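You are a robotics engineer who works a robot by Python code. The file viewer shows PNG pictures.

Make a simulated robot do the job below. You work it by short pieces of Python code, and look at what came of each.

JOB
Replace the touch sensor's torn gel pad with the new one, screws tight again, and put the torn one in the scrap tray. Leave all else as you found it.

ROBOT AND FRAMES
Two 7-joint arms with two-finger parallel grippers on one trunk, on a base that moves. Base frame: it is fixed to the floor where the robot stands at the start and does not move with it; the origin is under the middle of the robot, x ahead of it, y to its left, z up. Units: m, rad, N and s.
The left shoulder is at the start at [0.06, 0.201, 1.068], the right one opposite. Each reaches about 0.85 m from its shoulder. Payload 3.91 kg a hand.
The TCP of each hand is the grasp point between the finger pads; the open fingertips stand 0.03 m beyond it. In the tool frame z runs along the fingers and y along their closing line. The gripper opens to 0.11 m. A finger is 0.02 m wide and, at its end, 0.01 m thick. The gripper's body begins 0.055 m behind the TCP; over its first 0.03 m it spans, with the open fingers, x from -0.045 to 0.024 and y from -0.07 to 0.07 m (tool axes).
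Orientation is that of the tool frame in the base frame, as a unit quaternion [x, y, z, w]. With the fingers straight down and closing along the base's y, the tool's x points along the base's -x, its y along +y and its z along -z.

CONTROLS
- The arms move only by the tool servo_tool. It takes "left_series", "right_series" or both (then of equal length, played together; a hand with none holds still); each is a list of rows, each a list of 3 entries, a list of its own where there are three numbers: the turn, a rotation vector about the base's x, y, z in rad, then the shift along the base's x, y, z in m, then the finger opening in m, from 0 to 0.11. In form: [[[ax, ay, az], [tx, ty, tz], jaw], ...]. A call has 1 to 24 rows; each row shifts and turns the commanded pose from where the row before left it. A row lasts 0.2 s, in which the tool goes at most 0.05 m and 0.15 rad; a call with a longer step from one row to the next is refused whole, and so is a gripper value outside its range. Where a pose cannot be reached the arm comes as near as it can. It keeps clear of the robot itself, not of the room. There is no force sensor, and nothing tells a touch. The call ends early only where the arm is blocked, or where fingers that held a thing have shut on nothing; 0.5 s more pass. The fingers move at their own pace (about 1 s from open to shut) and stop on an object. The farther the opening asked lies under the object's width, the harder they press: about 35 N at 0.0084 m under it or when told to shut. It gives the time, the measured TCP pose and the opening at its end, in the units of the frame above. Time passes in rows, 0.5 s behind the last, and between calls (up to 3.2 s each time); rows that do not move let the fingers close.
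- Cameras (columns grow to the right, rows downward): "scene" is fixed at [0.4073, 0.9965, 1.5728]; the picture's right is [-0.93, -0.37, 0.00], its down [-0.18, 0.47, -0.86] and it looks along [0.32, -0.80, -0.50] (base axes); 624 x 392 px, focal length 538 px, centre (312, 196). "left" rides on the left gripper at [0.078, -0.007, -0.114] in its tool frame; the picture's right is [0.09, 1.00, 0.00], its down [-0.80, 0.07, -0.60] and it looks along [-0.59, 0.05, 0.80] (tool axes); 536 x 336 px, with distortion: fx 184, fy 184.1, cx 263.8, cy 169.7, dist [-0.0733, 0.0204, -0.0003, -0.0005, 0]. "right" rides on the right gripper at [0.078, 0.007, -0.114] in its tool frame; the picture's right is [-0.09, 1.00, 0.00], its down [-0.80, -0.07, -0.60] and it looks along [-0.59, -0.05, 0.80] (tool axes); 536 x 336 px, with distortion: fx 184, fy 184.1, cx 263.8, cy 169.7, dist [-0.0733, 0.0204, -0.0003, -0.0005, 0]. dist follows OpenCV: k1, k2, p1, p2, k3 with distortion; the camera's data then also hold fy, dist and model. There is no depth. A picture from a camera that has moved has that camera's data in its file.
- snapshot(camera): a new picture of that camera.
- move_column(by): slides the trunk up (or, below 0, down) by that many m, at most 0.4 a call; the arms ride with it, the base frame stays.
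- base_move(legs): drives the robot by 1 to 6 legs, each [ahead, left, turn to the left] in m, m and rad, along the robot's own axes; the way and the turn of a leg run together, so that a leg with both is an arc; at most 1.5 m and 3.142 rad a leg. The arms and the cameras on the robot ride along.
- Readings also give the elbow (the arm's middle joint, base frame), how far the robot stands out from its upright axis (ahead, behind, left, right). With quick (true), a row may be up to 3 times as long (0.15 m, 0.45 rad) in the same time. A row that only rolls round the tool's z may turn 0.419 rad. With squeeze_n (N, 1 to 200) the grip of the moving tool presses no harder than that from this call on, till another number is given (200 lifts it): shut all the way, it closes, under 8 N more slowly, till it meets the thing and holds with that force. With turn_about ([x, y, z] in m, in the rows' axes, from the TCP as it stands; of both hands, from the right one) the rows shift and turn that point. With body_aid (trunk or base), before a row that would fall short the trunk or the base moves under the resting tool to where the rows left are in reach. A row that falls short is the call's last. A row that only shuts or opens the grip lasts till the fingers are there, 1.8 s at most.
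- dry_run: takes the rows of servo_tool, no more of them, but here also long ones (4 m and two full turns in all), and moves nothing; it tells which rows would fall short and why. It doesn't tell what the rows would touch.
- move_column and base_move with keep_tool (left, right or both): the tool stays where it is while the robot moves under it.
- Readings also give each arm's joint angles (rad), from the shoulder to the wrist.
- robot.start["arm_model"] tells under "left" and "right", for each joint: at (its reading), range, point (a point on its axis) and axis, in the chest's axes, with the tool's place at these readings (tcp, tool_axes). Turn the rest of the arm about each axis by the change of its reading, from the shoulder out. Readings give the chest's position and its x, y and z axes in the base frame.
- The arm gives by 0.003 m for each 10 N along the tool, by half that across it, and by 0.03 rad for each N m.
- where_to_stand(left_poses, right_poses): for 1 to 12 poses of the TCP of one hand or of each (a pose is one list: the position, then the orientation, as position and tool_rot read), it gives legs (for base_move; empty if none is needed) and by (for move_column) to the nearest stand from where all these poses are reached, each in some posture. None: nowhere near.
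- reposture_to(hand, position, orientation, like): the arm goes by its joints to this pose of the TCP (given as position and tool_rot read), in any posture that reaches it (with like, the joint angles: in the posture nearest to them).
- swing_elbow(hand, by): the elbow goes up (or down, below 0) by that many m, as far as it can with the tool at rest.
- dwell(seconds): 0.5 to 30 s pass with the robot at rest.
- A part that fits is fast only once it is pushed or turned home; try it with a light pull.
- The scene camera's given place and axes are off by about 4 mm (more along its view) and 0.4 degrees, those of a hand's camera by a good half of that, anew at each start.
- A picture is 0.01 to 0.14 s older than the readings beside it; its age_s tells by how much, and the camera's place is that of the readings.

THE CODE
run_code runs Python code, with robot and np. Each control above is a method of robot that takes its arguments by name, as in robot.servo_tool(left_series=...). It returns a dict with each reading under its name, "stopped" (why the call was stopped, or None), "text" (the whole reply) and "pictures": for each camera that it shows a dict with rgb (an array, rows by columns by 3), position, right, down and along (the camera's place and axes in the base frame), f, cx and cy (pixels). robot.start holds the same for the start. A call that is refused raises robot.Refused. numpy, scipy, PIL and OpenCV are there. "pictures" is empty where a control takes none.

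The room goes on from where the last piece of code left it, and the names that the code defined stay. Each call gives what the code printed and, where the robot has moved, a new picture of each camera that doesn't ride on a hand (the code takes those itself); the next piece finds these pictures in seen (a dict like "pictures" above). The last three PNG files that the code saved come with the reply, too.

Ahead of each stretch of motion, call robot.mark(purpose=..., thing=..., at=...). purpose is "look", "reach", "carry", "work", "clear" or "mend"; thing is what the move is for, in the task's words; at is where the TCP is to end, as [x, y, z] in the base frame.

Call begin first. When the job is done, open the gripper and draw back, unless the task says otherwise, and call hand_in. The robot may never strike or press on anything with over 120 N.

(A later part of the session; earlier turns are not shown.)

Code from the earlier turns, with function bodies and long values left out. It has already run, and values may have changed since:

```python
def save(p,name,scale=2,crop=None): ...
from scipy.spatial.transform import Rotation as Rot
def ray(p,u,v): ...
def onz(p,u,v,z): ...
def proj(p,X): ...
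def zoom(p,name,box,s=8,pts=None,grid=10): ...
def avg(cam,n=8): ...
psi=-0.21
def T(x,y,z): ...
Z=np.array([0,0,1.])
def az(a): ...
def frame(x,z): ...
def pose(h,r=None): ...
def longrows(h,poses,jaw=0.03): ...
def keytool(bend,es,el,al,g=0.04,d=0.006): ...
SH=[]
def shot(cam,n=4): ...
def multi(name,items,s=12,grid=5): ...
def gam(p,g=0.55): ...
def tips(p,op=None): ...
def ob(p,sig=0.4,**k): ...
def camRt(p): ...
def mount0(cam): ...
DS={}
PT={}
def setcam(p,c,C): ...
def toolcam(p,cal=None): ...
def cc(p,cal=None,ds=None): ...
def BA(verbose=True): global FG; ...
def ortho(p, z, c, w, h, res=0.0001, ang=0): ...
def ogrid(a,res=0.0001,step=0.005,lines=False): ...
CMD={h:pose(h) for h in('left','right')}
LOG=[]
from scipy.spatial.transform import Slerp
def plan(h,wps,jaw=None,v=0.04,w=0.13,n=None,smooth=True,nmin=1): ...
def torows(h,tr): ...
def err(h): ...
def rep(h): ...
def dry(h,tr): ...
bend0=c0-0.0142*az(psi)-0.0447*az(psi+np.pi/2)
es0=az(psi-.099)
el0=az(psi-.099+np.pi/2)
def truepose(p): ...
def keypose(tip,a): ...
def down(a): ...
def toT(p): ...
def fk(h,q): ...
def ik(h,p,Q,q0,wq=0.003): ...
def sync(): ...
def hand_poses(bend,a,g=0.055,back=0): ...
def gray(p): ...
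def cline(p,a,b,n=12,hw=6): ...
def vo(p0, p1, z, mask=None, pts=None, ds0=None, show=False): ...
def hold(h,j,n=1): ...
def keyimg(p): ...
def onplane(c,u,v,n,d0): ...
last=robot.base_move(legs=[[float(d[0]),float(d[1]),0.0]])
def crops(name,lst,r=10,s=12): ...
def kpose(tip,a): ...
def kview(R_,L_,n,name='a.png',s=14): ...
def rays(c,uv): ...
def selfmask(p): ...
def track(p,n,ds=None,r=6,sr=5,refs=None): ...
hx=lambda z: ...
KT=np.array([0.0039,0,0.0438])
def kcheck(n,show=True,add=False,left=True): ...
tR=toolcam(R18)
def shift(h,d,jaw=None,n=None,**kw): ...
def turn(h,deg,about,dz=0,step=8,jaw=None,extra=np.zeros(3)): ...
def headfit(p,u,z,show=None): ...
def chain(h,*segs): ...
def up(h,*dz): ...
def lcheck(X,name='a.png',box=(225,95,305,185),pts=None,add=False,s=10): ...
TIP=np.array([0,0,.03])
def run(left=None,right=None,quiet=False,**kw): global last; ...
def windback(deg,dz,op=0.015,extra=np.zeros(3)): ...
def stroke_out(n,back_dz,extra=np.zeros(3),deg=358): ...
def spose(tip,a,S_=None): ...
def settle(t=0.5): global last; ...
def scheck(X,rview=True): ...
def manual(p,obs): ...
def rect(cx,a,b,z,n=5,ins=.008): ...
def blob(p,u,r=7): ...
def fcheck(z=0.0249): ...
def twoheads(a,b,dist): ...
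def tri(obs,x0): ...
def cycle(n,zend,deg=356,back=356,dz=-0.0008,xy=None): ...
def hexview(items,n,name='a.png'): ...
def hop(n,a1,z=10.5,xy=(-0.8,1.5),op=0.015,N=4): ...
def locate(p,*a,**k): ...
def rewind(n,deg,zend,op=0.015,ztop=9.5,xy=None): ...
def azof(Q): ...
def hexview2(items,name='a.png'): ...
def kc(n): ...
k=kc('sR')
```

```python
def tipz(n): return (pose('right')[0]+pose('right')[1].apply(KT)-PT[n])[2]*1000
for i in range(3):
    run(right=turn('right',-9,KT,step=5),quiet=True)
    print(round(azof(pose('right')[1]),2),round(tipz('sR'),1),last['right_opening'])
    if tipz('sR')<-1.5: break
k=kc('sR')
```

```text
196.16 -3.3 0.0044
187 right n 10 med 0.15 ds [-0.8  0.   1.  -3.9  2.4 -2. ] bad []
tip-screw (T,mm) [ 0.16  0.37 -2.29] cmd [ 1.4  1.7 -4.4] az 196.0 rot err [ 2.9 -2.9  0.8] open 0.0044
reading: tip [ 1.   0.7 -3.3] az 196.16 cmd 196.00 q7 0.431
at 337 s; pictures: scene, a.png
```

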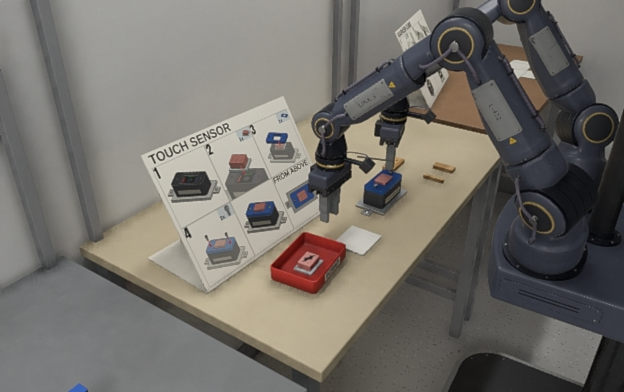

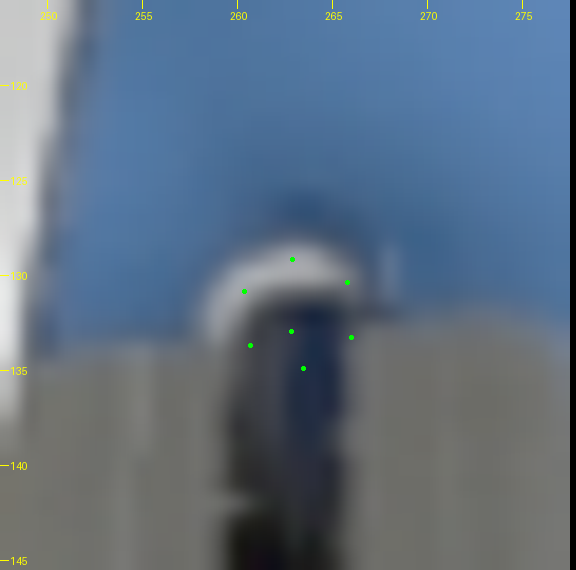

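```python
def lag(): return ((azof(pose('right')[1])-azof(CMD['right'][1])+180)%360-180)*17.45
def tstep(n,deg,dz=0,step=5):
    run(right=turn('right',-deg,KT,dz=dz,step=step),quiet=True)
    print('cmd az %.1f lag %.1f mrad z %.1f open %.4f'%(azof(CMD['right'][1]),lag(),tipz(n),last['right_opening']))
    return lag()>12 or last['right_opening']>0.0046
for dg,dz in ((14,-0.0008),(6,0),(5,0)):
    if tstep('sR',dg,dz): break
k=kc('sR')
```

```text
cmd az 182.0 lag 0.8 mrad z -3.3 open 0.0044
cmd az 176.0 lag -1.2 mrad z -2.7 open 0.0044
cmd az 171.0 lag 0.9 mrad z -2.7 open 0.0044
189 right n 11 med 0.19 ds [ 0.3  0.7 -0.  -3.1 -0.1  1.3] bad ['r2NL']
tip-screw (T,mm) [-0.16  0.27 -2.75] cmd [ 1.4  1.7 -5.2] az 171.1 rot err [ 3.1 -4.6  2.2] open 0.0044
reading: tip [-0.3 -0.4 -2.7] az 171.05 cmd 171.00 q7 0.801
at 339 s; pictures: scene, a.png
```

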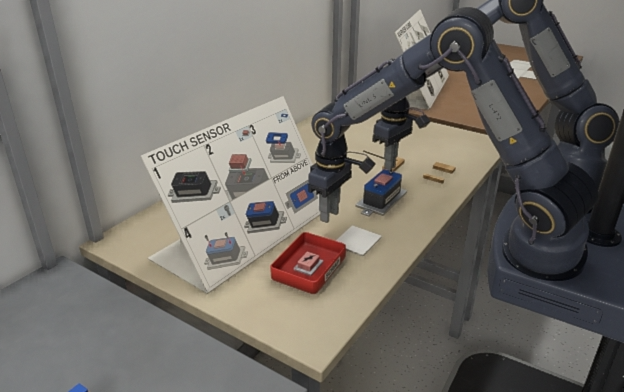

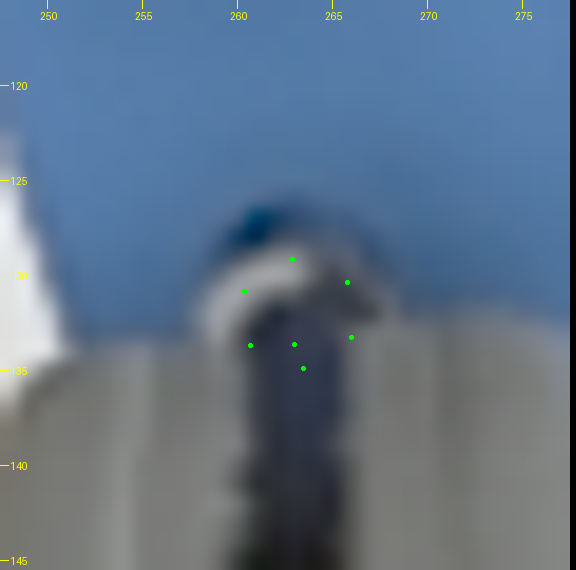

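```python
def tstep(n,deg,dz=0,step=5):
    run(right=turn('right',-deg,KT,dz=dz,step=step),quiet=True)
    R_=shot('right',6);t,Q=locate(R_,verbose=False);vl=((azof(Q)-azof(CMD['right'][1])+180)%360-180)*17.45
    print('cmd az %.1f lag %.1f vis %.1f mrad z %.1f open %.4f'%(azof(CMD['right'][1]),lag(),vl,tipz(n),last['right_opening']),(toT(t+Q.apply(KT)-PT[n])*1000).round(1),R_['id'])
    return lag()>10 or vl>11 or last['right_opening']>0.0046 or tipz(n)>-1.5
for dg in (10,10,10):
    if tstep('sR',dg): break
k=kc('sR')
```

```text
cmd az 161.0 lag -1.3 vis -2.5 mrad z -3.6 open 0.0044 [-0.1 -0.2 -3. ] 191
cmd az 151.0 lag -1.4 vis -4.3 mrad z -2.9 open 0.0044 [-0.2 -0.2 -2.9] 192
cmd az 141.0 lag 1.8 vis -2.2 mrad z -3.5 open 0.0044 [-0.2  0.1 -2.8] 193
194 right n 7 med 0.19 ds [ 0.2  0.8  0.7 -1.3  0.1 -4.1] bad ['r2NL']
tip-screw (T,mm) [-0.19  0.11 -2.77] cmd [ 1.4  1.7 -5.2] az 140.9 rot err [-4.6 -5.5 -2.3] open 0.0044
reading: tip [-0.3 -0.6 -3.5] az 141.11 cmd 141.00 q7 1.25
at 341 s; pictures: scene, a.png
```

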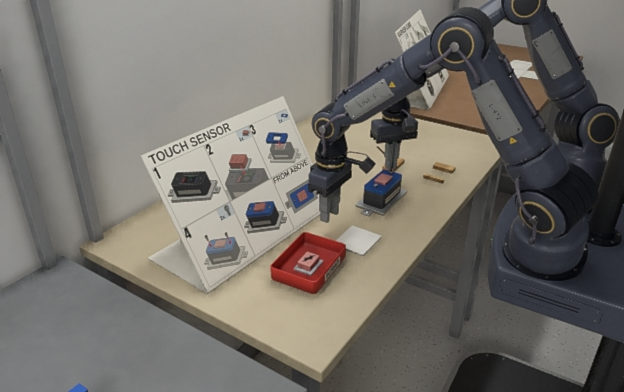

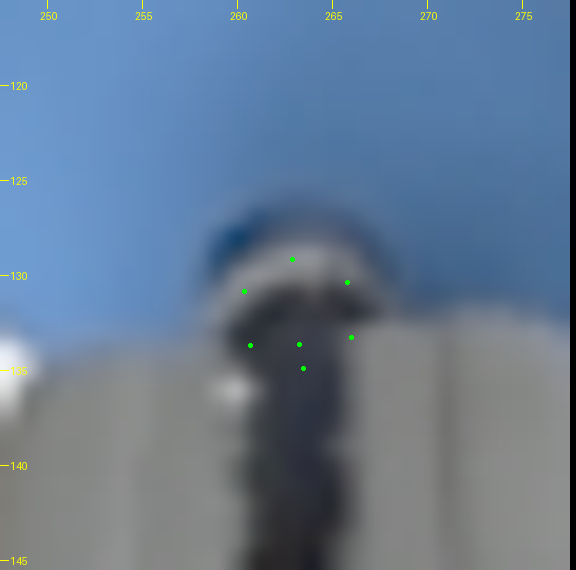

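```python
for dg in (14,10,7,7):
    if tstep('sR',dg): break
k=kc('sR')
```

```text
cmd az 127.0 lag 3.4 vis -1.3 mrad z -3.6 open 0.0044 [-0.1  0.6 -2.1] 196
cmd az 117.0 lag -0.3 vis -11.7 mrad z -3.8 open 0.0044 [-0.  -0.5 -2.1] 197
cmd az 110.0 lag -0.3 vis -17.7 mrad z -3.9 open 0.0044 [ 0.5 -1.1 -2.5] 198
cmd az 103.0 lag 0.1 vis -0.7 mrad z -3.5 open 0.0044 [-2.6 -0.8 -3.2] 199
200 right n 1 med 0.05 ds [-3.   0.9  0.4  0.1  0.6 -0.8] bad []
tip-screw (T,mm) [-2.6  -0.79 -3.16] cmd [ 1.4  1.7 -5.2] az 103.0 rot err [-2.3  4.4 -0.7] open 0.0044
reading: tip [ 0.5 -1.1 -3.5] az 103.00 cmd 103.00 q7 1.794
at 344 s; pictures: scene, a.png
```

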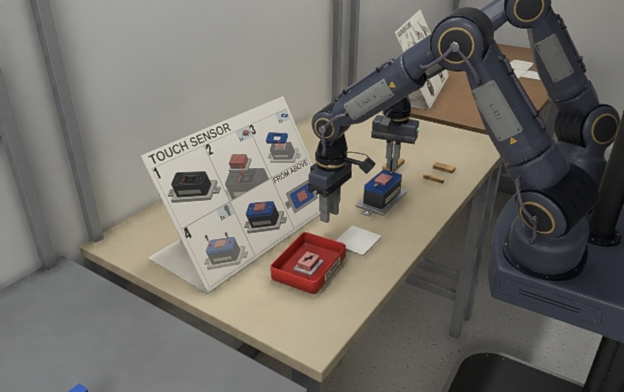

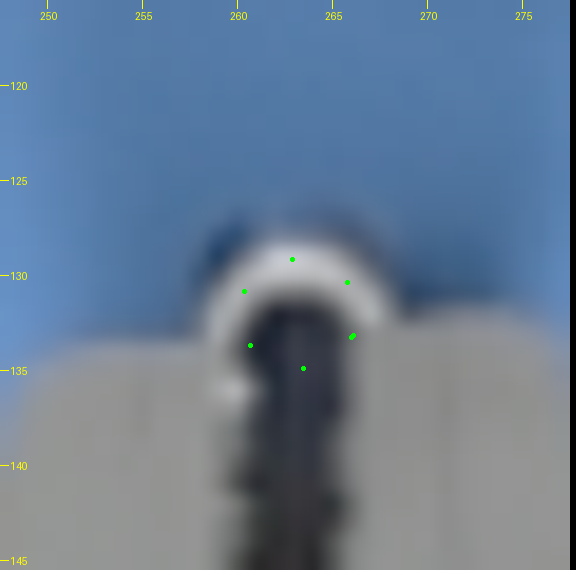

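```python
ids=[187,189,191,192,193,196,197,198,199]
multi('a.png',[(gam(SH[i],.6),(253,123,273,139),None) for i in ids],16)
for i in ids:
    p_=SH[i];c=cc(p_,ds=np.zeros(6));d0=DS[i];DS[i]=np.zeros(6)
    u=proj(cc(p_),PT['sL'])[0]
    h=headfit(p_,u,PT['sL'][2]);tip=p_['R'][0]+p_['R'][1].apply(KT);v=toT(h[0]-tip)
    print(i,round(azof(p_['R'][1]),2),'true-read az (mrad) %.1f'%(v[0]/v[1]*1000),(v*1000).round(1),'sL hex',round(h[3]-30,1),round(h[4],1));DS[i]=d0
save(k[0],'b.png',2)
```

```text
187 196.16 true-read az (mrad) -3.8 [-0.3 85.9  3.4] sL hex 28.7 1.9
189 171.05 true-read az (mrad) 3.9 [ 0.3 86.4  2.8] sL hex -19.2 1.5
191 160.93 true-read az (mrad) -3.1 [-0.3 86.   3.8] sL hex -25.3 2.1
192 150.92 true-read az (mrad) 0.1 [ 0.  86.3  3. ] sL hex 3.9 1.0
193 141.11 true-read az (mrad) -2.2 [-0.2 86.2  3.6] sL hex 8.5 3.8
196 127.19 true-read az (mrad) -2.6 [-0.2 86.2  3.8] sL hex 20.1 1.5
197 116.98 true-read az (mrad) -1.8 [-0.2 86.2  4. ] sL hex 10.2 4.2
198 109.98 true-read az (mrad) 1.0 [ 0.1 86.2  4. ] sL hex 8.1 6.6
199 103.0 true-read az (mrad) 3.2 [ 0.3 86.3  3.6] sL hex 9.0 7.1
at 344 s; pictures: a.png, b.png
```

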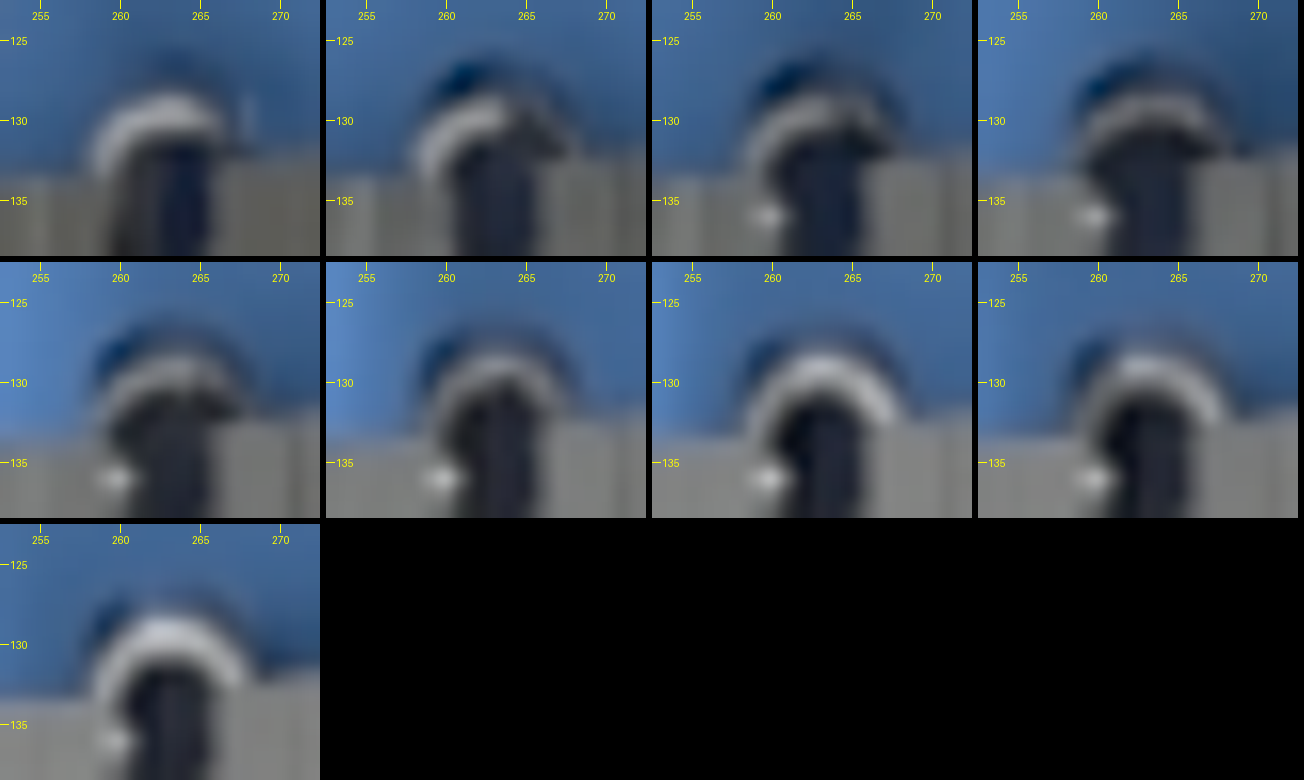

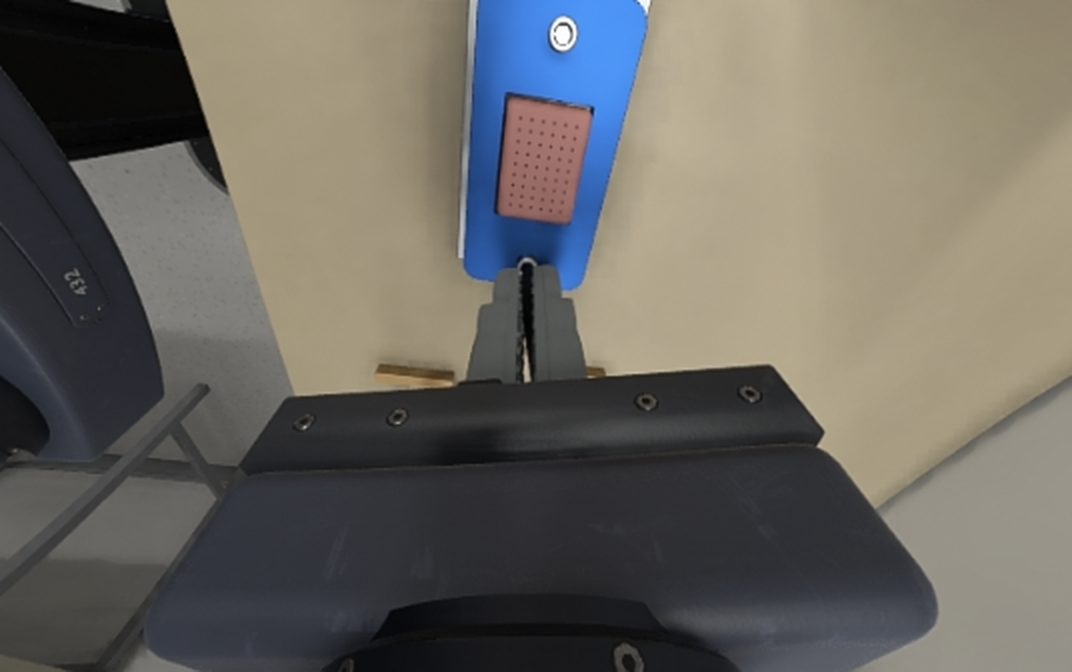

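```python
def tstep(n,deg,dz=0,step=6):
    run(right=turn('right',-deg,KT,dz=dz,step=step),quiet=True)
    R_=shot('right',6);DS[R_['id']]=np.zeros(6);o='sL' if n=='sR' else 'sR'
    u=proj(cc(R_),PT[o])[0];vl=np.nan
    if u[1]<185:
        h=headfit(R_,u,PT[o][2]);v=toT(h[0]-R_['R'][0]-R_['R'][1].apply(KT));vl=v[0]/v[1]*1000+lag()
    print('cmd az %.1f lag %.1f vis %.1f mrad z %.1f open %.4f'%(azof(CMD['right'][1]),lag(),vl,tipz(n),last['right_opening']),R_['id'])
    return lag()>6 or vl>11 or last['right_opening']>0.0045 or tipz(n)>-1.5
for dg in (12,12,12,12,12,12):
    if tstep('sR',dg): break
k=kc('sR')
```

```text
cmd az 91.0 lag 2.8 vis 6.3 mrad z -4.8 open 0.0044 202
cmd az 79.0 lag 5.0 vis 8.0 mrad z -3.3 open 0.0044 203
cmd az 67.0 lag 2.8 vis 5.8 mrad z -2.9 open 0.0044 204
cmd az 55.0 lag 3.6 vis 11.4 mrad z -3.8 open 0.0044 205
206 right n 2 med 0.08 ds [ 1.2 -0.5 -0.1  0.1 -0.3  0.3] bad []
tip-screw (T,mm) [ 0.03 -0.93 -3.82] cmd [ 1.4  1.7 -5.2] az 55.2 rot err [-8.7 -1.4  3.9] open 0.0044
reading: tip [-1.2 -0.7 -3.8] az 55.21 cmd 55.00 q7 2.484
at 347 s; pictures: scene, a.png
```

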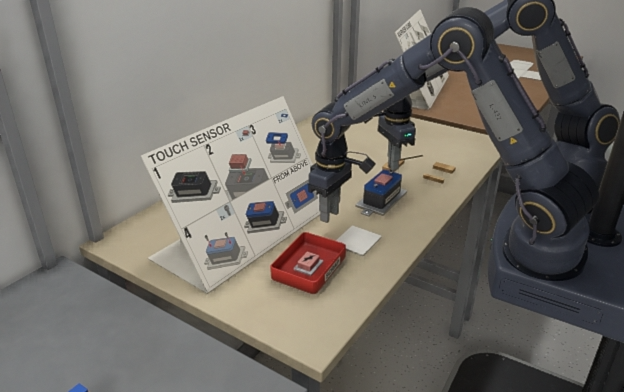

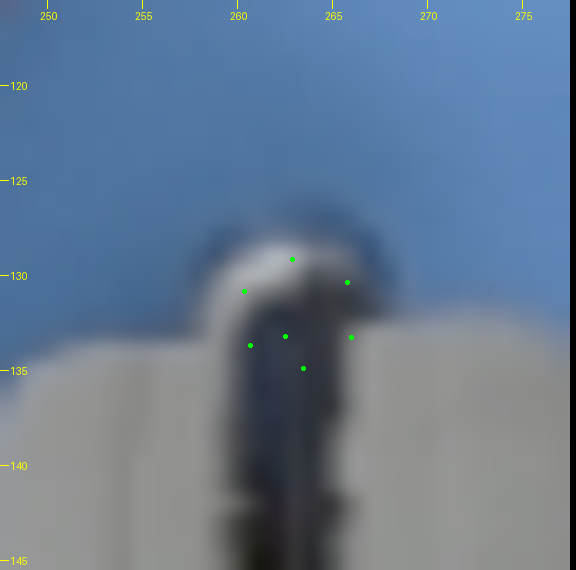

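```python
for dg in (8,8,8,8):
    tstep('sR',dg,step=4)
    if lag()>8 or last['right_opening']>0.0045 or tipz('sR')>-1.5: break
k=kc('sR');print([l for l in last['text'].split('\n') if 'allow' in l])
```

```text
cmd az 47.0 lag 0.9 vis 9.8 mrad z -3.7 open 0.0044 208
cmd az 39.0 lag -0.1 vis 8.6 mrad z -3.5 open 0.0044 209
cmd az 31.0 lag 4.5 vis 11.6 mrad z -3.5 open 0.0044 210
cmd az 23.0 lag 6.9 vis 9.4 mrad z -2.5 open 0.0044 211
212 right n 7 med 0.15 ds [ 1.9 -0.2 -0.8  3.5 -0.8 -1.4] bad ['tbNL']
tip-screw (T,mm) [ 0.31 -0.64 -3.28] cmd [ 1.4  1.7 -5.2] az 23.3 rot err [-2.6  6.3  5.5] open 0.0044
reading: tip [-1.6 -1.  -2.5] az 23.40 cmd 23.00 q7 2.899
["right joints allow a turn about the tool's z of: [0.524, -6.283]"]
at 350 s; pictures: scene, a.png
```

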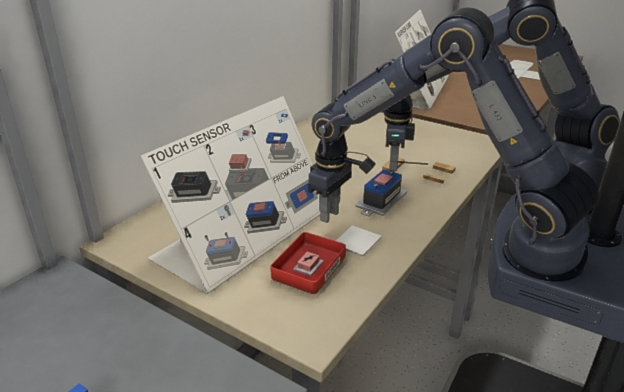

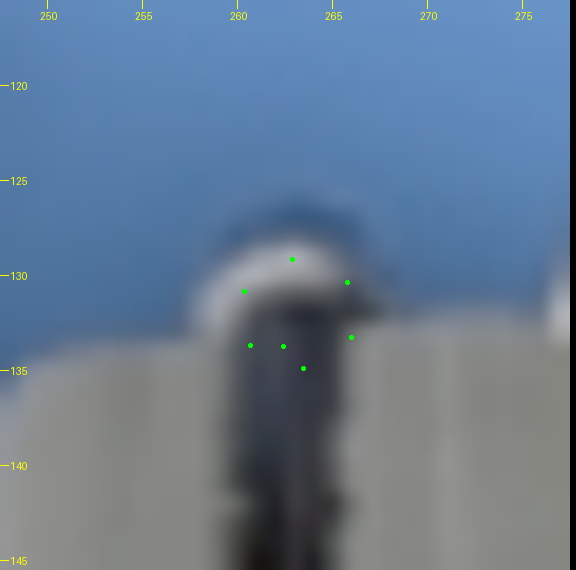

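```python
pe,Qe=kpose(PT['sL']+T(0.001,0.0015,0.008),283)
def seg3():
    p,Q=CMD['right'];return plan('right',[(0.5*(p+pe)+0.004*Z,down(268)),(pe,Qe)],v=0.025,w=0.14)
tr=chain('right',lambda:turn('right',4,KT,dz=0.004),lambda:up('right',0.006,0.013),lambda:turn('right',226,TIP,step=21),seg3)
robot.mark(purpose='reach',thing='left screw, with the hex key',at=list(map(float,kpose(PT['sL']-0.003*Z,8.5)[0])))
run(right=tr)
R_=shot('right',12);DS[R_['id']]=np.zeros(6)
print(headfit(R_,proj(cc(R_),PT['sR'])[0],PT['sR'][2]))
hexview2([(R_,'sR'),(R_,'sL')]);save(R_,'b.png',2)
```

```text
right t 354.4 [ 0.6891 -0.1506  0.9637] err mm [-0.4 -2.1 -1.3] mrad [1.4 1.4 4.3] open 0.0044 q [-0.494, 0.932, 0.199, 1.354, -0.487, 1.134, -0.859]
(array([ 0.67  , -0.2369,  0.9131]), array([281.7106,  21.0618]), np.float64(0.004412351208385609), np.float64(4.327570135250687), np.float64(3.9085446854118615))
at 354 s; pictures: scene, a.png, b.png
```

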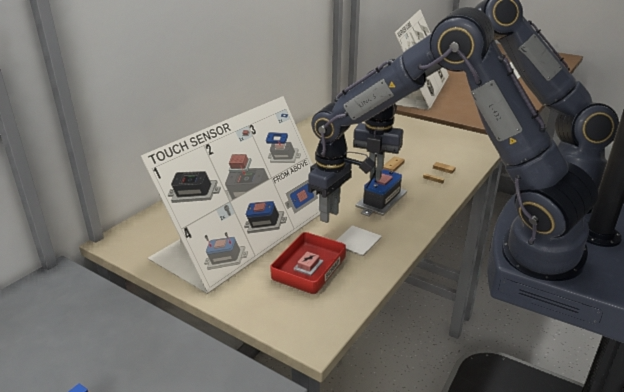

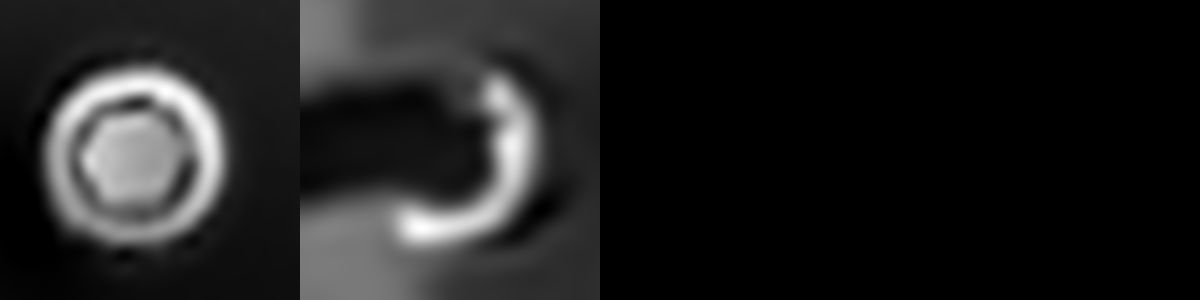

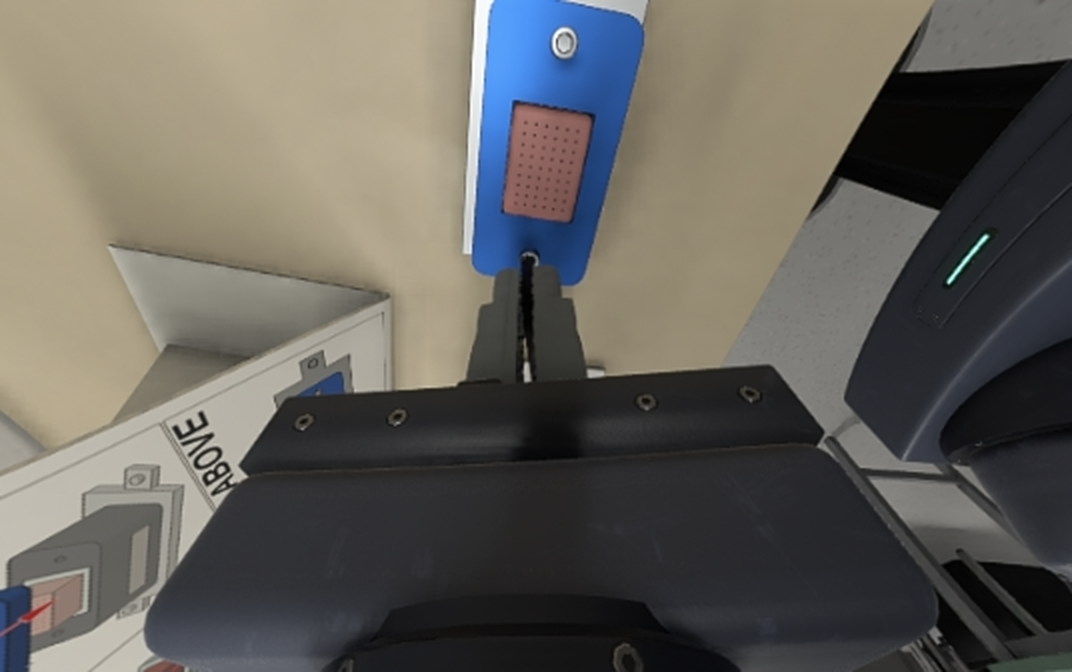

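```python
pe,Qe=kpose(PT['sL']+T(0.001,0.002,0.002),368.5)
tr=chain('right',lambda:turn('right',63,TIP,step=21),lambda:plan('right',[(pe,Qe)],n=3))
dry('right',tr)
run(right=tr,quiet=True)
k=kc('sL')
```

```text
every row is in reach
215 right n 8 med 0.22 ds [ 2.5 -1.2  0.2 -0.8 -1.9 -4.9] bad ['tbNL', 'shFL']
tip-screw (T,mm) [ 1.77 -0.57  1.69] cmd [1. 2. 2.] az 8.3 rot err [-1.5  3.9 -3.2] open 0.0044
reading: tip [-1.   0.2  1.4] az 8.60 cmd 8.50 q7 -2.194
at 356 s; pictures: scene, a.png
```

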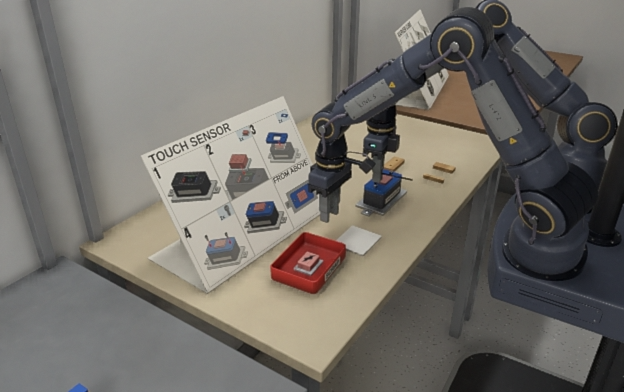

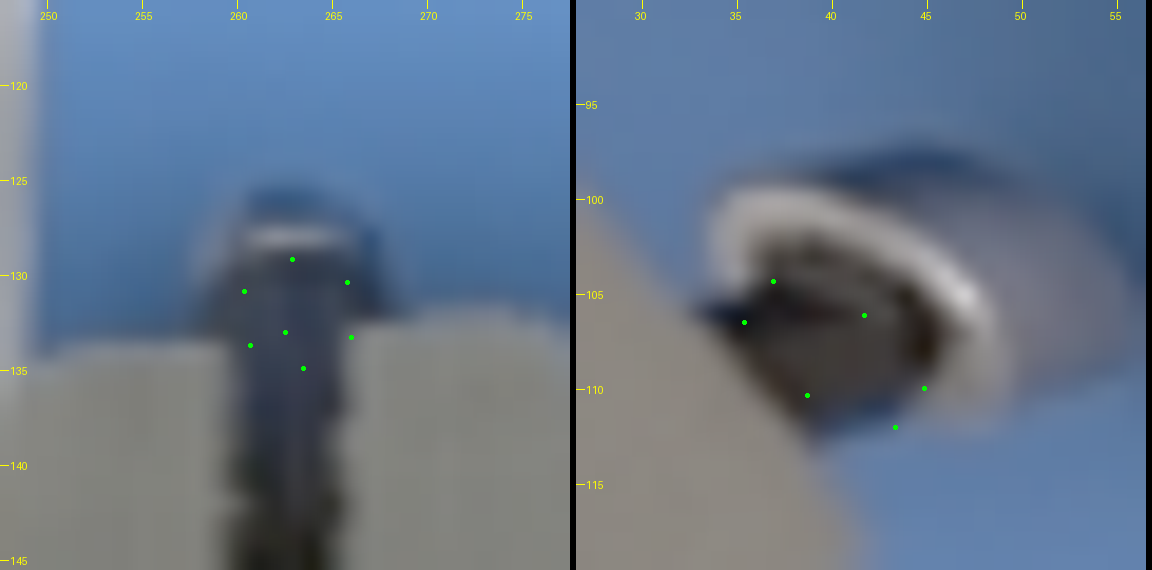

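```python
p,Q=CMD['right'];p1=p+T(-0.0005,0.0002,0)
robot.mark(purpose='work',thing='left screw, with the hex key',at=list(map(float,p1-0.005*Z)))
run(right=[(p1-d*Z,Q,0) for d in (0.0005,0.002,0.004,0.006)],quiet=True)
k=kc('sL')
```

```text
217 right n 8 med 0.21 ds [ 2.4 -1.4  0.7  0.3 -1.9 -2.1] bad ['tbNL', 'shFL']
tip-screw (T,mm) [ 0.52 -0.63 -3.22] cmd [ 0.5  2.2 -4. ] az 8.1 rot err [-0.4  4.1 -6.5] open 0.0044
reading: tip [-2.2  0.2 -4. ] az 8.25 cmd 8.50 q7 -2.187
at 357 s; pictures: scene, a.png
```

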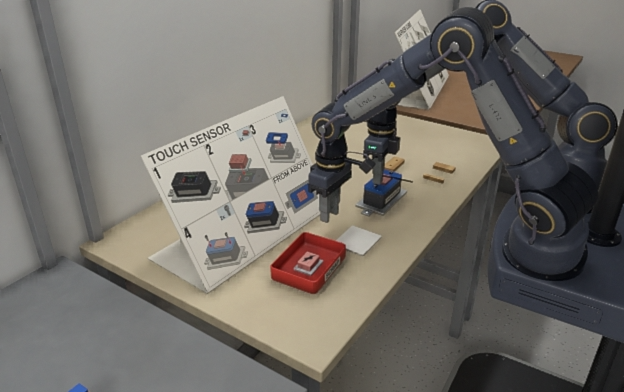

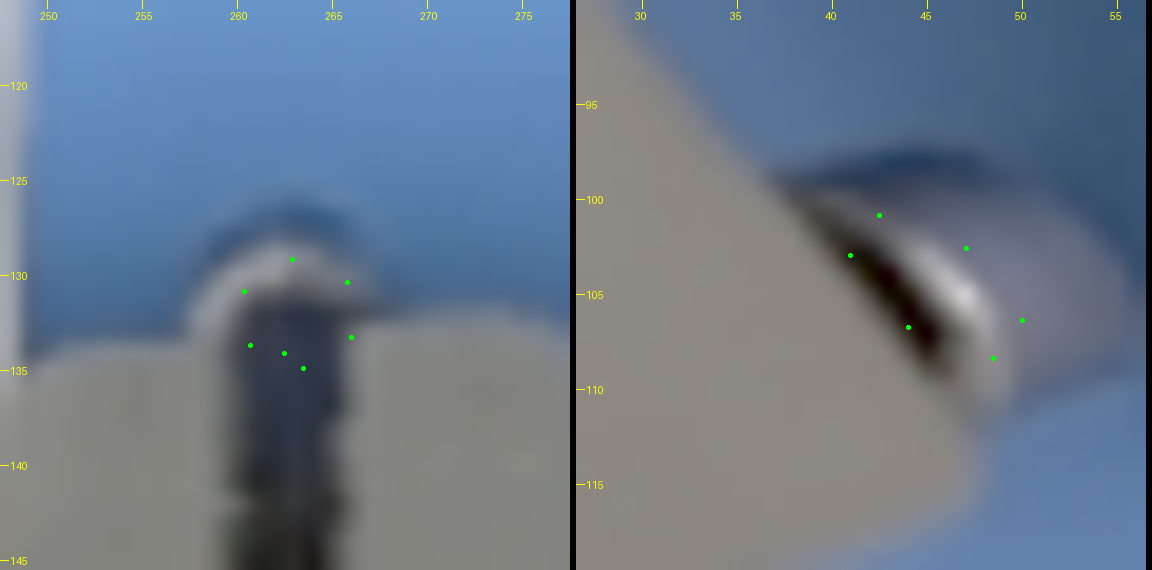

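```python
def stopq(n): return lag()>9 or last['right_opening']>0.0045 or tipz(n)>-1.5
for dg,dz in ((80,-0.0014),(45,-0.0002),(30,-0.0001),(20,0),(15,0)):
    tstep('sL',dg,dz,step=8)
    if stopq('sL'): break
k=kc('sL')
```

```text
cmd az 288.5 lag 18.7 vis 20.5 mrad z -3.7 open 0.0048 219
220 no features
tip-screw (T,mm) [-1.74  0.78 -3.65] cmd [ 0.5  2.2 -5.4] az 289.6 rot err [ 4.5 -0.2 18.7] open 0.0048
reading: tip [-1.7  0.8 -3.7] az 289.57 cmd 288.50 q7 -0.951
at 359 s; pictures: scene, a.png
```

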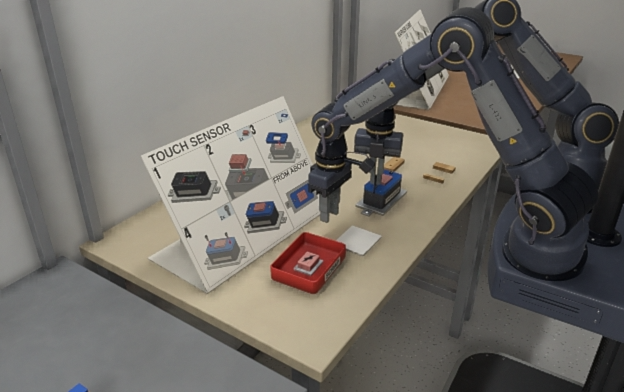

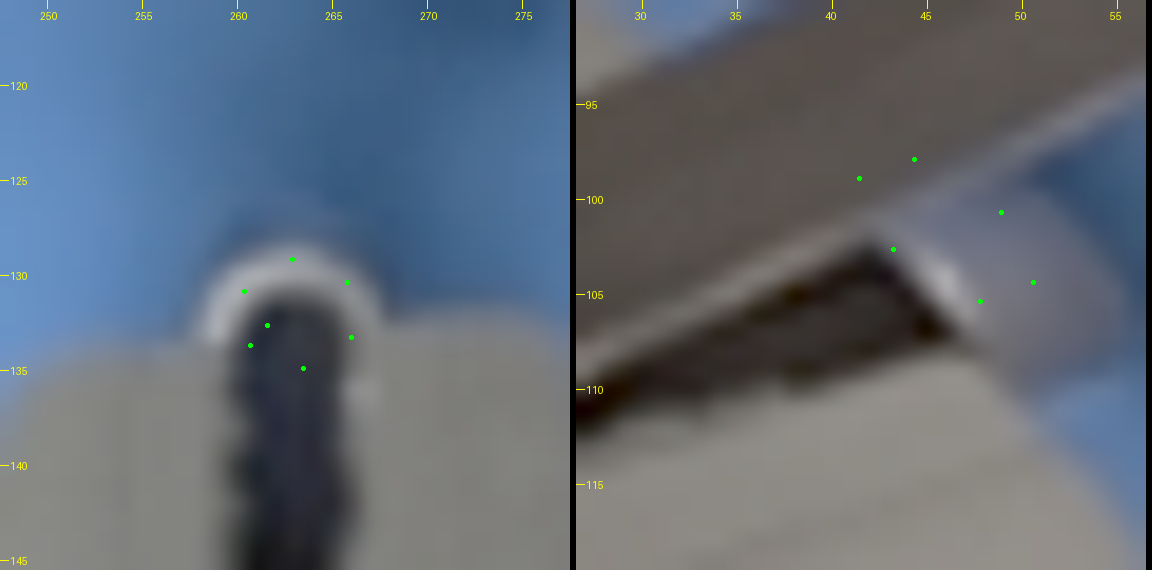

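```python
pe,Qe=kpose(PT['sR']+T(0.0012,0.002,0.002),275)
def seg3():
    p,Q=CMD['right'];return plan('right',[(pe+T(0,0.012,0.008),down(277)),(pe,Qe)],v=0.025,w=0.14)
tr=chain('right',lambda:turn('right',8,KT,dz=0.001),lambda:up('right',0.006,0.015),seg3)
robot.mark(purpose='reach',thing='right screw, with the hex key',at=list(map(float,pe-0.005*Z)))
run(right=tr+[tr[-1]],quiet=True)
def kc2(n):
    # pose of the key tip from the two screw heads
    R_=shot('right',12);DS[R_['id']]=np.zeros(6);o='sL' if n=='sR' else 'sR'
    k=kc(n);return k
k=kc('sR');save(k[0],'b.png',2)
```

```text
222 right n 2 med 0.14 ds [-0.1 -2.4 -0.4 -0.4 -0.1  0.9] bad []
tip-screw (T,mm) [-0.1  -1.94  1.81] cmd [1.2 2.  2. ] az 275.2 rot err [4.8 3.4 3.3] open 0.0043
reading: tip [-0.5  0.5  2.2] az 275.14 cmd 275.00 q7 -0.84
at 362 s; pictures: scene, a.png, b.png
```

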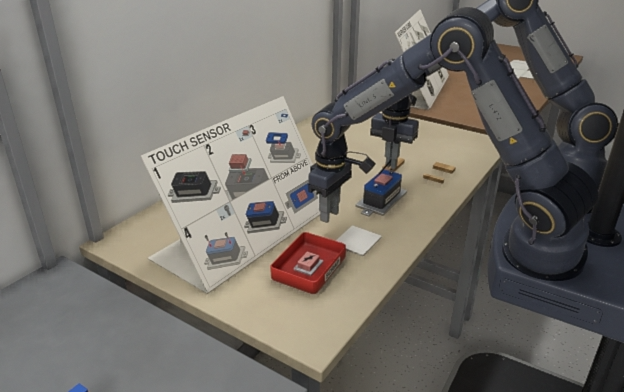

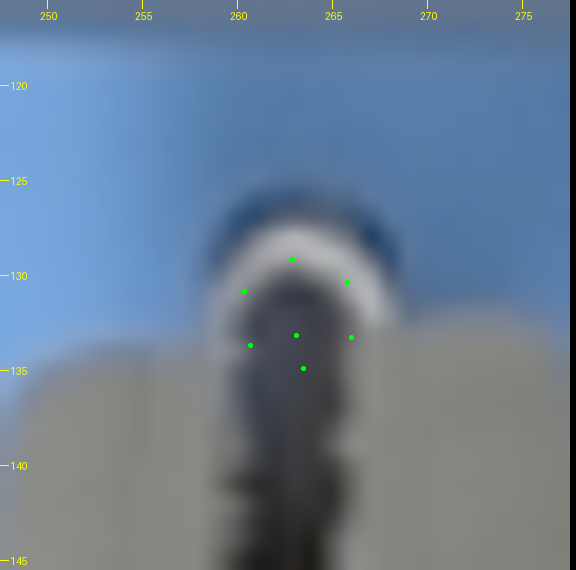

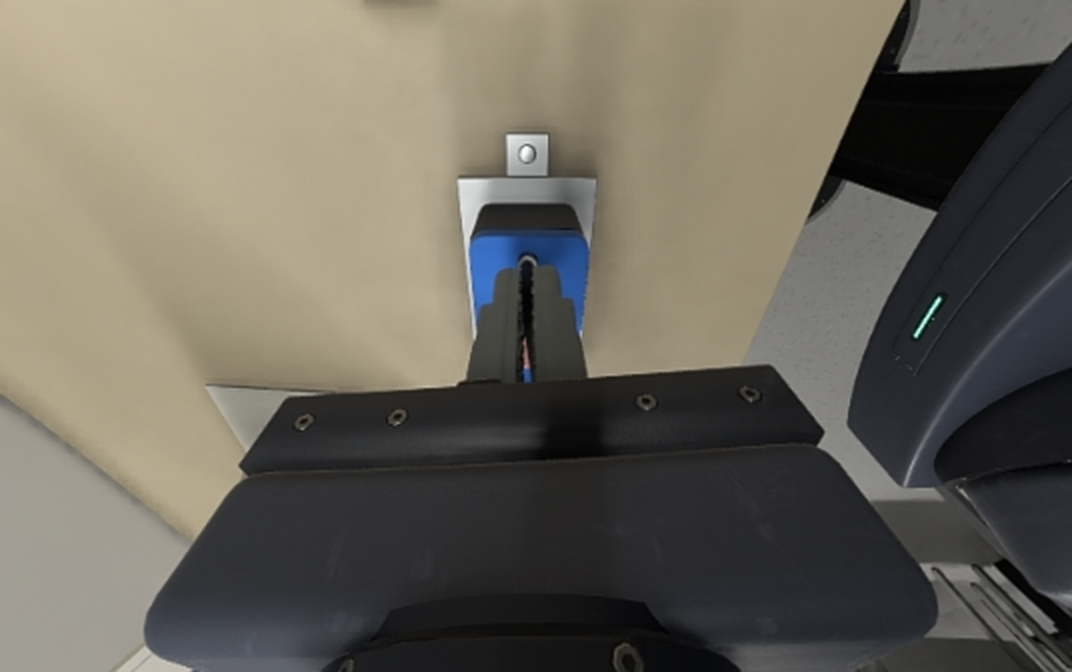

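```python
p,Q=CMD['right'];p1=p+T(0,0.0005,0)
robot.mark(purpose='work',thing='right screw, with the hex key',at=list(map(float,p1-0.005*Z)))
run(right=[(p1-d*Z,Q,0) for d in (0.0005,0.002,0.004,0.0063)],quiet=True)
print(tipz('sR'))
if tipz('sR')<-2:
    for dg,dz in ((40,-0.0012),(7,0)):
        tstep('sR',dg,dz,step=7)
        if stopq('sR'): break
k=kc('sR')
```

```text
-3.1557386708954693
cmd az 235.0 lag 10.7 vis nan mrad z -3.4 open 0.0043 224
225 right n 5 med 0.06 ds [-0.4 -1.3  0.5 -1.3 -0.   0.5] bad []
tip-screw (T,mm) [-0.27 -0.18 -2.97] cmd [ 1.2  2.5 -5.5] az 235.6 rot err [ 2.6 -2.5 11.2] open 0.0043
reading: tip [-0.2  1.2 -3.4] az 235.61 cmd 235.00 q7 -0.236
at 364 s; pictures: scene, a.png
```

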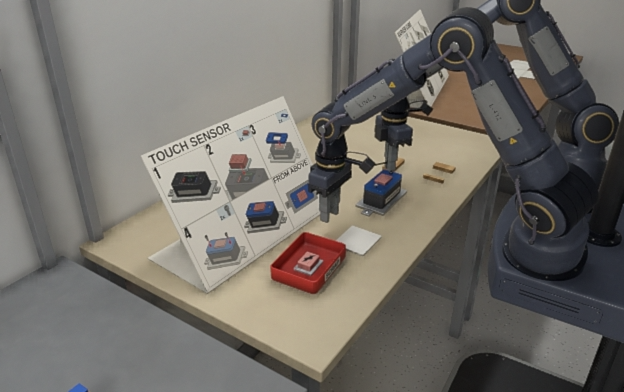

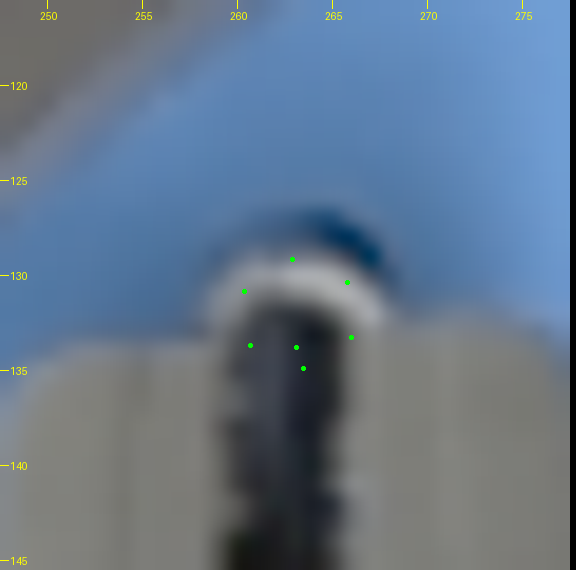

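```python
tstep('sR',7,0,step=4)
k=kc('sR')
```

```text
cmd az 228.0 lag 19.5 vis 21.9 mrad z -3.4 open 0.0044 227
228 right n 6 med 0.13 ds [-0.2 -1.2  0.2 -0.4 -0.1 -1.9] bad []
tip-screw (T,mm) [-0.15 -0.09 -3.21] cmd [ 1.2  2.5 -5.5] az 229.0 rot err [-1.8 -5.6 17.7] open 0.0044
reading: tip [-0.2  1.1 -3.4] az 229.12 cmd 228.00 q7 -0.134
at 365 s; pictures: scene, a.png
```

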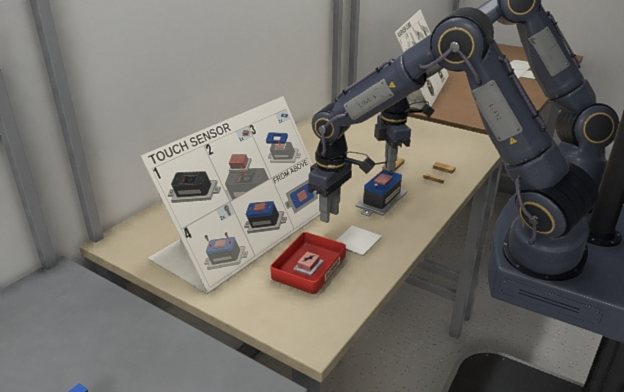

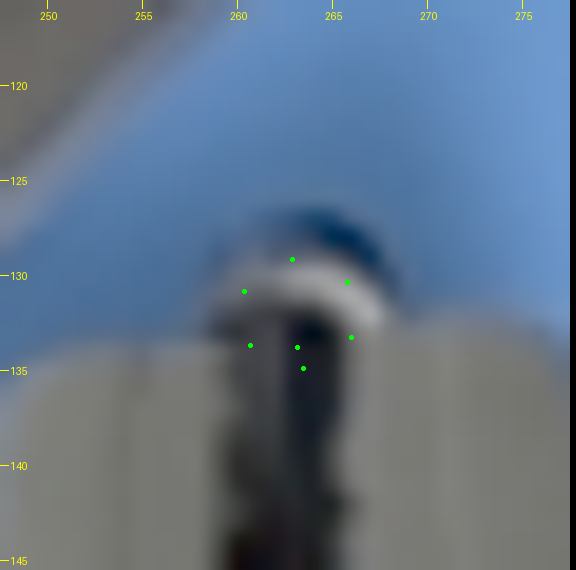

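```python
for c_,l in LOG:
    if 35<l['t']<62:
        print(l['t'],'L',c_['left'][0].round(3),round(azof(c_['left'][1])),l['left_opening'],'R',c_['right'][0].round(3),toT(c_['right'][1].apply([0,0,1])).round(2),toT(c_['right'][1].apply([1,0,0])).round(2),l['right_opening'],l['right_joint angles'],l['right_elbow'],l['robot x, y, heading'])
print(bend0,toT(bend0),toT(es0),toT(el0))
KB=np.array([0.0039,0,0.0113])
def rflat(bend,a):
    el=az(np.radians(a)+psi);es=az(np.radians(a-90)+psi);Q=frame(-el,es);return bend-Q.apply(KB),Q
def lflat(bend,a,g=0.044,d=0.0055):
    el=az(np.radians(a)+psi);return bend+g*el+(0.03-d)*Z,down(a)
def rpath(B,a):
    pe,Qe=rflat(B,a)
    def seg():
        p,Q=CMD['right'];sl=Slerp([0,1],Rot.concatenate([Q,Qe]));w=p+(pe-p)*0.25;w[2]=0.995
        return plan('right',[(w,sl(0.2)),(pe,Qe)],v=0.03,w=0.13)
    return chain('right',lambda:turn('right',8,KT,dz=0.001),lambda:up('right',0.006,0.016),seg)
for a in (110,125,140,155):
    for B in (T(0.68,-0.28,0.985),T(0.74,-0.24,0.985)):
        tr=rpath(B,a);print(a,toT(B),len(tr),end=' ');dry('right',tr)
```

```text
37.1 L [ 0.253 -0.572  0.055] 302 0.0202 R [ 0.139 -0.753  0.25 ] [0.17 0.98 0.  ] [-0.98  0.17  0.  ] 0.0178 [1.368, 1.977, 0.963, 1.679, -0.504, 0.728, -0.438] [-0.201, -1.0862, 0.3341] [-0.2407, -0.6322, -0.187]
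38.7 L [ 0.254 -0.572  0.032] 302 0.0141 R [ 0.139 -0.753  0.25 ] [0.17 0.98 0.  ] [-0.98  0.17  0.  ] 0.0178 [1.368, 1.977, 0.963, 1.679, -0.504, 0.728, -0.438] [-0.201, -1.0862, 0.3341] [-0.2407, -0.6322, -0.187]
39.7 L [ 0.254 -0.572  0.032] 302 0.0046 R [ 0.139 -0.753  0.25 ] [0.17 0.98 0.  ] [-0.98  0.17  0.  ] 0.0178 [1.368, 1.977, 0.963, 1.679, -0.504, 0.728, -0.438] [-0.201, -1.0862, 0.3341] [-0.2407, -0.6322, -0.187]
40.7 L [ 0.254 -0.572  0.044] 302 0.0051 R [ 0.139 -0.753  0.25 ] [0.17 0.98 0.  ] [-0.98  0.17  0.  ] 0.0178 [1.368, 1.977, 0.963, 1.679, -0.504, 0.728, -0.438] [-0.201, -1.0862, 0.3341] [-0.2407, -0.6322, -0.187]
42.9 L [ 0.243 -0.608  0.16 ] 241 0.0051 R [ 0.139 -0.753  0.25 ] [0.17 0.98 0.  ] [-0.98  0.17  0.  ] 0.0178 [1.368, 1.977, 0.963, 1.677, -0.504, 0.728, -0.438] [-0.201, -1.0862, 0.3341] [-0.2407, -0.6322, -0.187]
45.3 L [ 0.23  -0.651  0.278] 170 0.0051 R [ 0.139 -0.753  0.25 ] [0.17 0.98 0.  ] [-0.98  0.17  0.  ] 0.0178 [1.368, 1.977, 0.963, 1.677, -0.504, 0.728, -0.438] [-0.201, -1.0862, 0.3341] [-0.2407, -0.6322, -0.187]
47.1 L [ 0.23  -0.651  0.278] 170 0.0051 R [ 0.185 -0.646  0.248] [0.17 0.98 0.  ] [-0.98  0.17  0.  ] 0.0178 [0.991, 2.026, 0.88, 1.583, -0.084, 0.456, -0.756] [-0.0881, -1.055, 0.3438] [-0.2407, -0.6322, -0.187]
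48.8 L [ 0.23  -0.651  0.278] 170 0.0051 R [ 0.185 -0.646  0.248] [0.17 0.98 0.  ] [-0.98  0.17  0.  ] 0.0046 [0.997, 2.035, 0.883, 1.578, -0.087, 0.463, -0.761] [-0.0904, -1.0525, 0.3408] [-0.2407, -0.6322, -0.187]
52.0 L [ 0.216 -0.475  0.52 ] 180 0.0204 R [ 0.185 -0.646  0.248] [0.17 0.98 0.  ] [-0.98  0.17  0.  ] 0.0046 [0.995, 2.033, 0.883, 1.576, -0.087, 0.464, -0.759] [-0.0904, -1.0525, 0.3408] [-0.2407, -0.6322, -0.187]
55.3 L [ 0.216 -0.475  0.52 ] 180 0.0204 R [ 0.171 -0.732  0.52 ] [-0. -0. -1.] [-1.  0.  0.] 0.0046 [-0.756, 0.586, -0.279, 1.691, -0.175, 1.058, 0.627] [-0.0803, -0.8419, 0.8752] [-0.2407, -0.6322, -0.187]
[ 0.5418 -0.4258  0.8605] [ 0.6186 -0.3035  0.8605] [ 0.9951 -0.0988  0.    ] [0.0988 0.9951 0.    ]
110 [ 0.68  -0.28   0.985] 19 every row is in reach
110 [ 0.74  -0.24   0.985] 19 every row is in reach
125 [ 0.68  -0.28   0.985] 20 every row is in reach
125 [ 0.74  -0.24   0.985] 20 every row is in reach
140 [ 0.68  -0.28   0.985] 21 every row is in reach
140 [ 0.74  -0.24   0.985] 21 every row is in reach
155 [ 0.68  -0.28   0.985] 22 every row is in reach
155 [ 0.74  -0.24   0.985] 22 every row is in reach
at 365 s; pictures: scene
```

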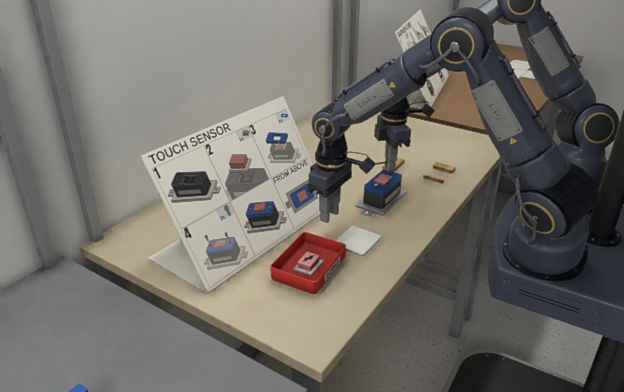

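```python
A_=125;B=T(0.69,-0.29,0.965)
trR=rpath(B,A_)
trL=hold('left',0.03,8)+plan('left',[(T(0.732,0.08,0.972),down(165)),(T(0.735,-0.11,0.978),down(A_))],jaw=0.022,n=len(trR)-8)
print(len(trR),robot.dry_run(left_series=torows('left',trL),right_series=torows('right',trR))['text'])
P=np.array([KT,KB+[-.0915,0,0],[.024,.07,-.055],[-.045,.07,-.055],[-.045,.07,-.085],[.1,.03,-.114],[0,.07,-.25]])
for x,y in zip(trR,trL):
    w=x[0]+x[1].apply(P);print(toT(x[0]).round(3),w[:,2].round(3),toT(w[1]).round(2),toT(y[0]).round(2))
```

```text
20 every row is in reach
[ 0.708 -0.087  0.952] [0.909 0.941 1.007 1.007 1.037 1.066 1.202] [ 0.76 -0.01  0.94] [0.73 0.17 0.93]
[ 0.708 -0.087  0.958] [0.915 0.947 1.013 1.013 1.043 1.072 1.208] [ 0.76 -0.01  0.95] [0.73 0.17 0.93]
[ 0.708 -0.087  0.968] [0.925 0.957 1.023 1.023 1.053 1.082 1.218] [ 0.76 -0.01  0.96] [0.73 0.17 0.93]
[ 0.707 -0.095  0.972] [0.928 0.963 1.024 1.026 1.056 1.082 1.219] [ 0.75 -0.02  0.96] [0.73 0.17 0.93]
[ 0.705 -0.109  0.98 ] [0.936 0.975 1.024 1.029 1.059 1.082 1.219] [ 0.75 -0.03  0.97] [0.73 0.17 0.93]
[ 0.703 -0.125  0.988] [0.945 0.988 1.024 1.032 1.062 1.08  1.216] [ 0.74 -0.05  0.99] [0.73 0.17 0.93]
[ 0.701 -0.141  0.995] [0.953 0.998 1.021 1.033 1.061 1.076 1.209] [ 0.74 -0.06  1.  ] [0.73 0.17 0.93]
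[ 0.699 -0.153  0.992] [0.952 0.999 1.009 1.023 1.05  1.063 1.19 ] [ 0.73 -0.07  1.  ] [0.73 0.17 0.93]
[ 0.697 -0.166  0.99 ] [0.952 1.    0.997 1.013 1.038 1.05  1.168] [ 0.72 -0.08  1.  ] [0.73 0.16 0.94]
[ 0.695 -0.178  0.987] [0.952 1.    0.985 1.002 1.026 1.036 1.145] [ 0.71 -0.09  1.  ] [0.73 0.13 0.95]
[ 0.693 -0.19   0.985] [0.952 0.999 0.973 0.991 1.012 1.023 1.12 ] [ 0.7 -0.1  1. ] [0.73 0.11 0.96]
[ 0.692 -0.203  0.983] [0.953 0.997 0.962 0.979 0.998 1.009 1.094] [ 0.7  -0.12  1.  ] [0.73 0.08 0.97]
[ 0.69  -0.215  0.98 ] [0.954 0.995 0.95  0.967 0.984 0.997 1.066] [ 0.69 -0.13  1.  ] [0.73 0.05 0.97]
[ 0.688 -0.228  0.978] [0.956 0.992 0.939 0.955 0.969 0.984 1.038] [ 0.68 -0.14  0.99] [0.73 0.03 0.97]
[ 0.686 -0.24   0.975] [0.957 0.988 0.929 0.943 0.955 0.973 1.01 ] [ 0.67 -0.15  0.99] [0.73 0.   0.97]
[ 0.684 -0.252  0.973] [0.959 0.984 0.92  0.931 0.94  0.962 0.982] [ 0.66 -0.17  0.98] [ 0.73 -0.02  0.98]
[ 0.683 -0.265  0.971] [0.961 0.979 0.911 0.92  0.926 0.953 0.954] [ 0.65 -0.18  0.98] [ 0.73 -0.05  0.98]
[ 0.681 -0.277  0.968] [0.963 0.973 0.903 0.908 0.912 0.944 0.928] [ 0.65 -0.2   0.97] [ 0.73 -0.08  0.98]
[ 0.679 -0.288  0.966] [0.964 0.968 0.898 0.9   0.901 0.938 0.906] [ 0.64 -0.21  0.97] [ 0.73 -0.1   0.98]
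[ 0.679 -0.293  0.965] [0.965 0.965 0.895 0.895 0.895 0.935 0.895] [ 0.64 -0.22  0.96] [ 0.73 -0.11  0.98]
at 365 s; pictures: scene
```

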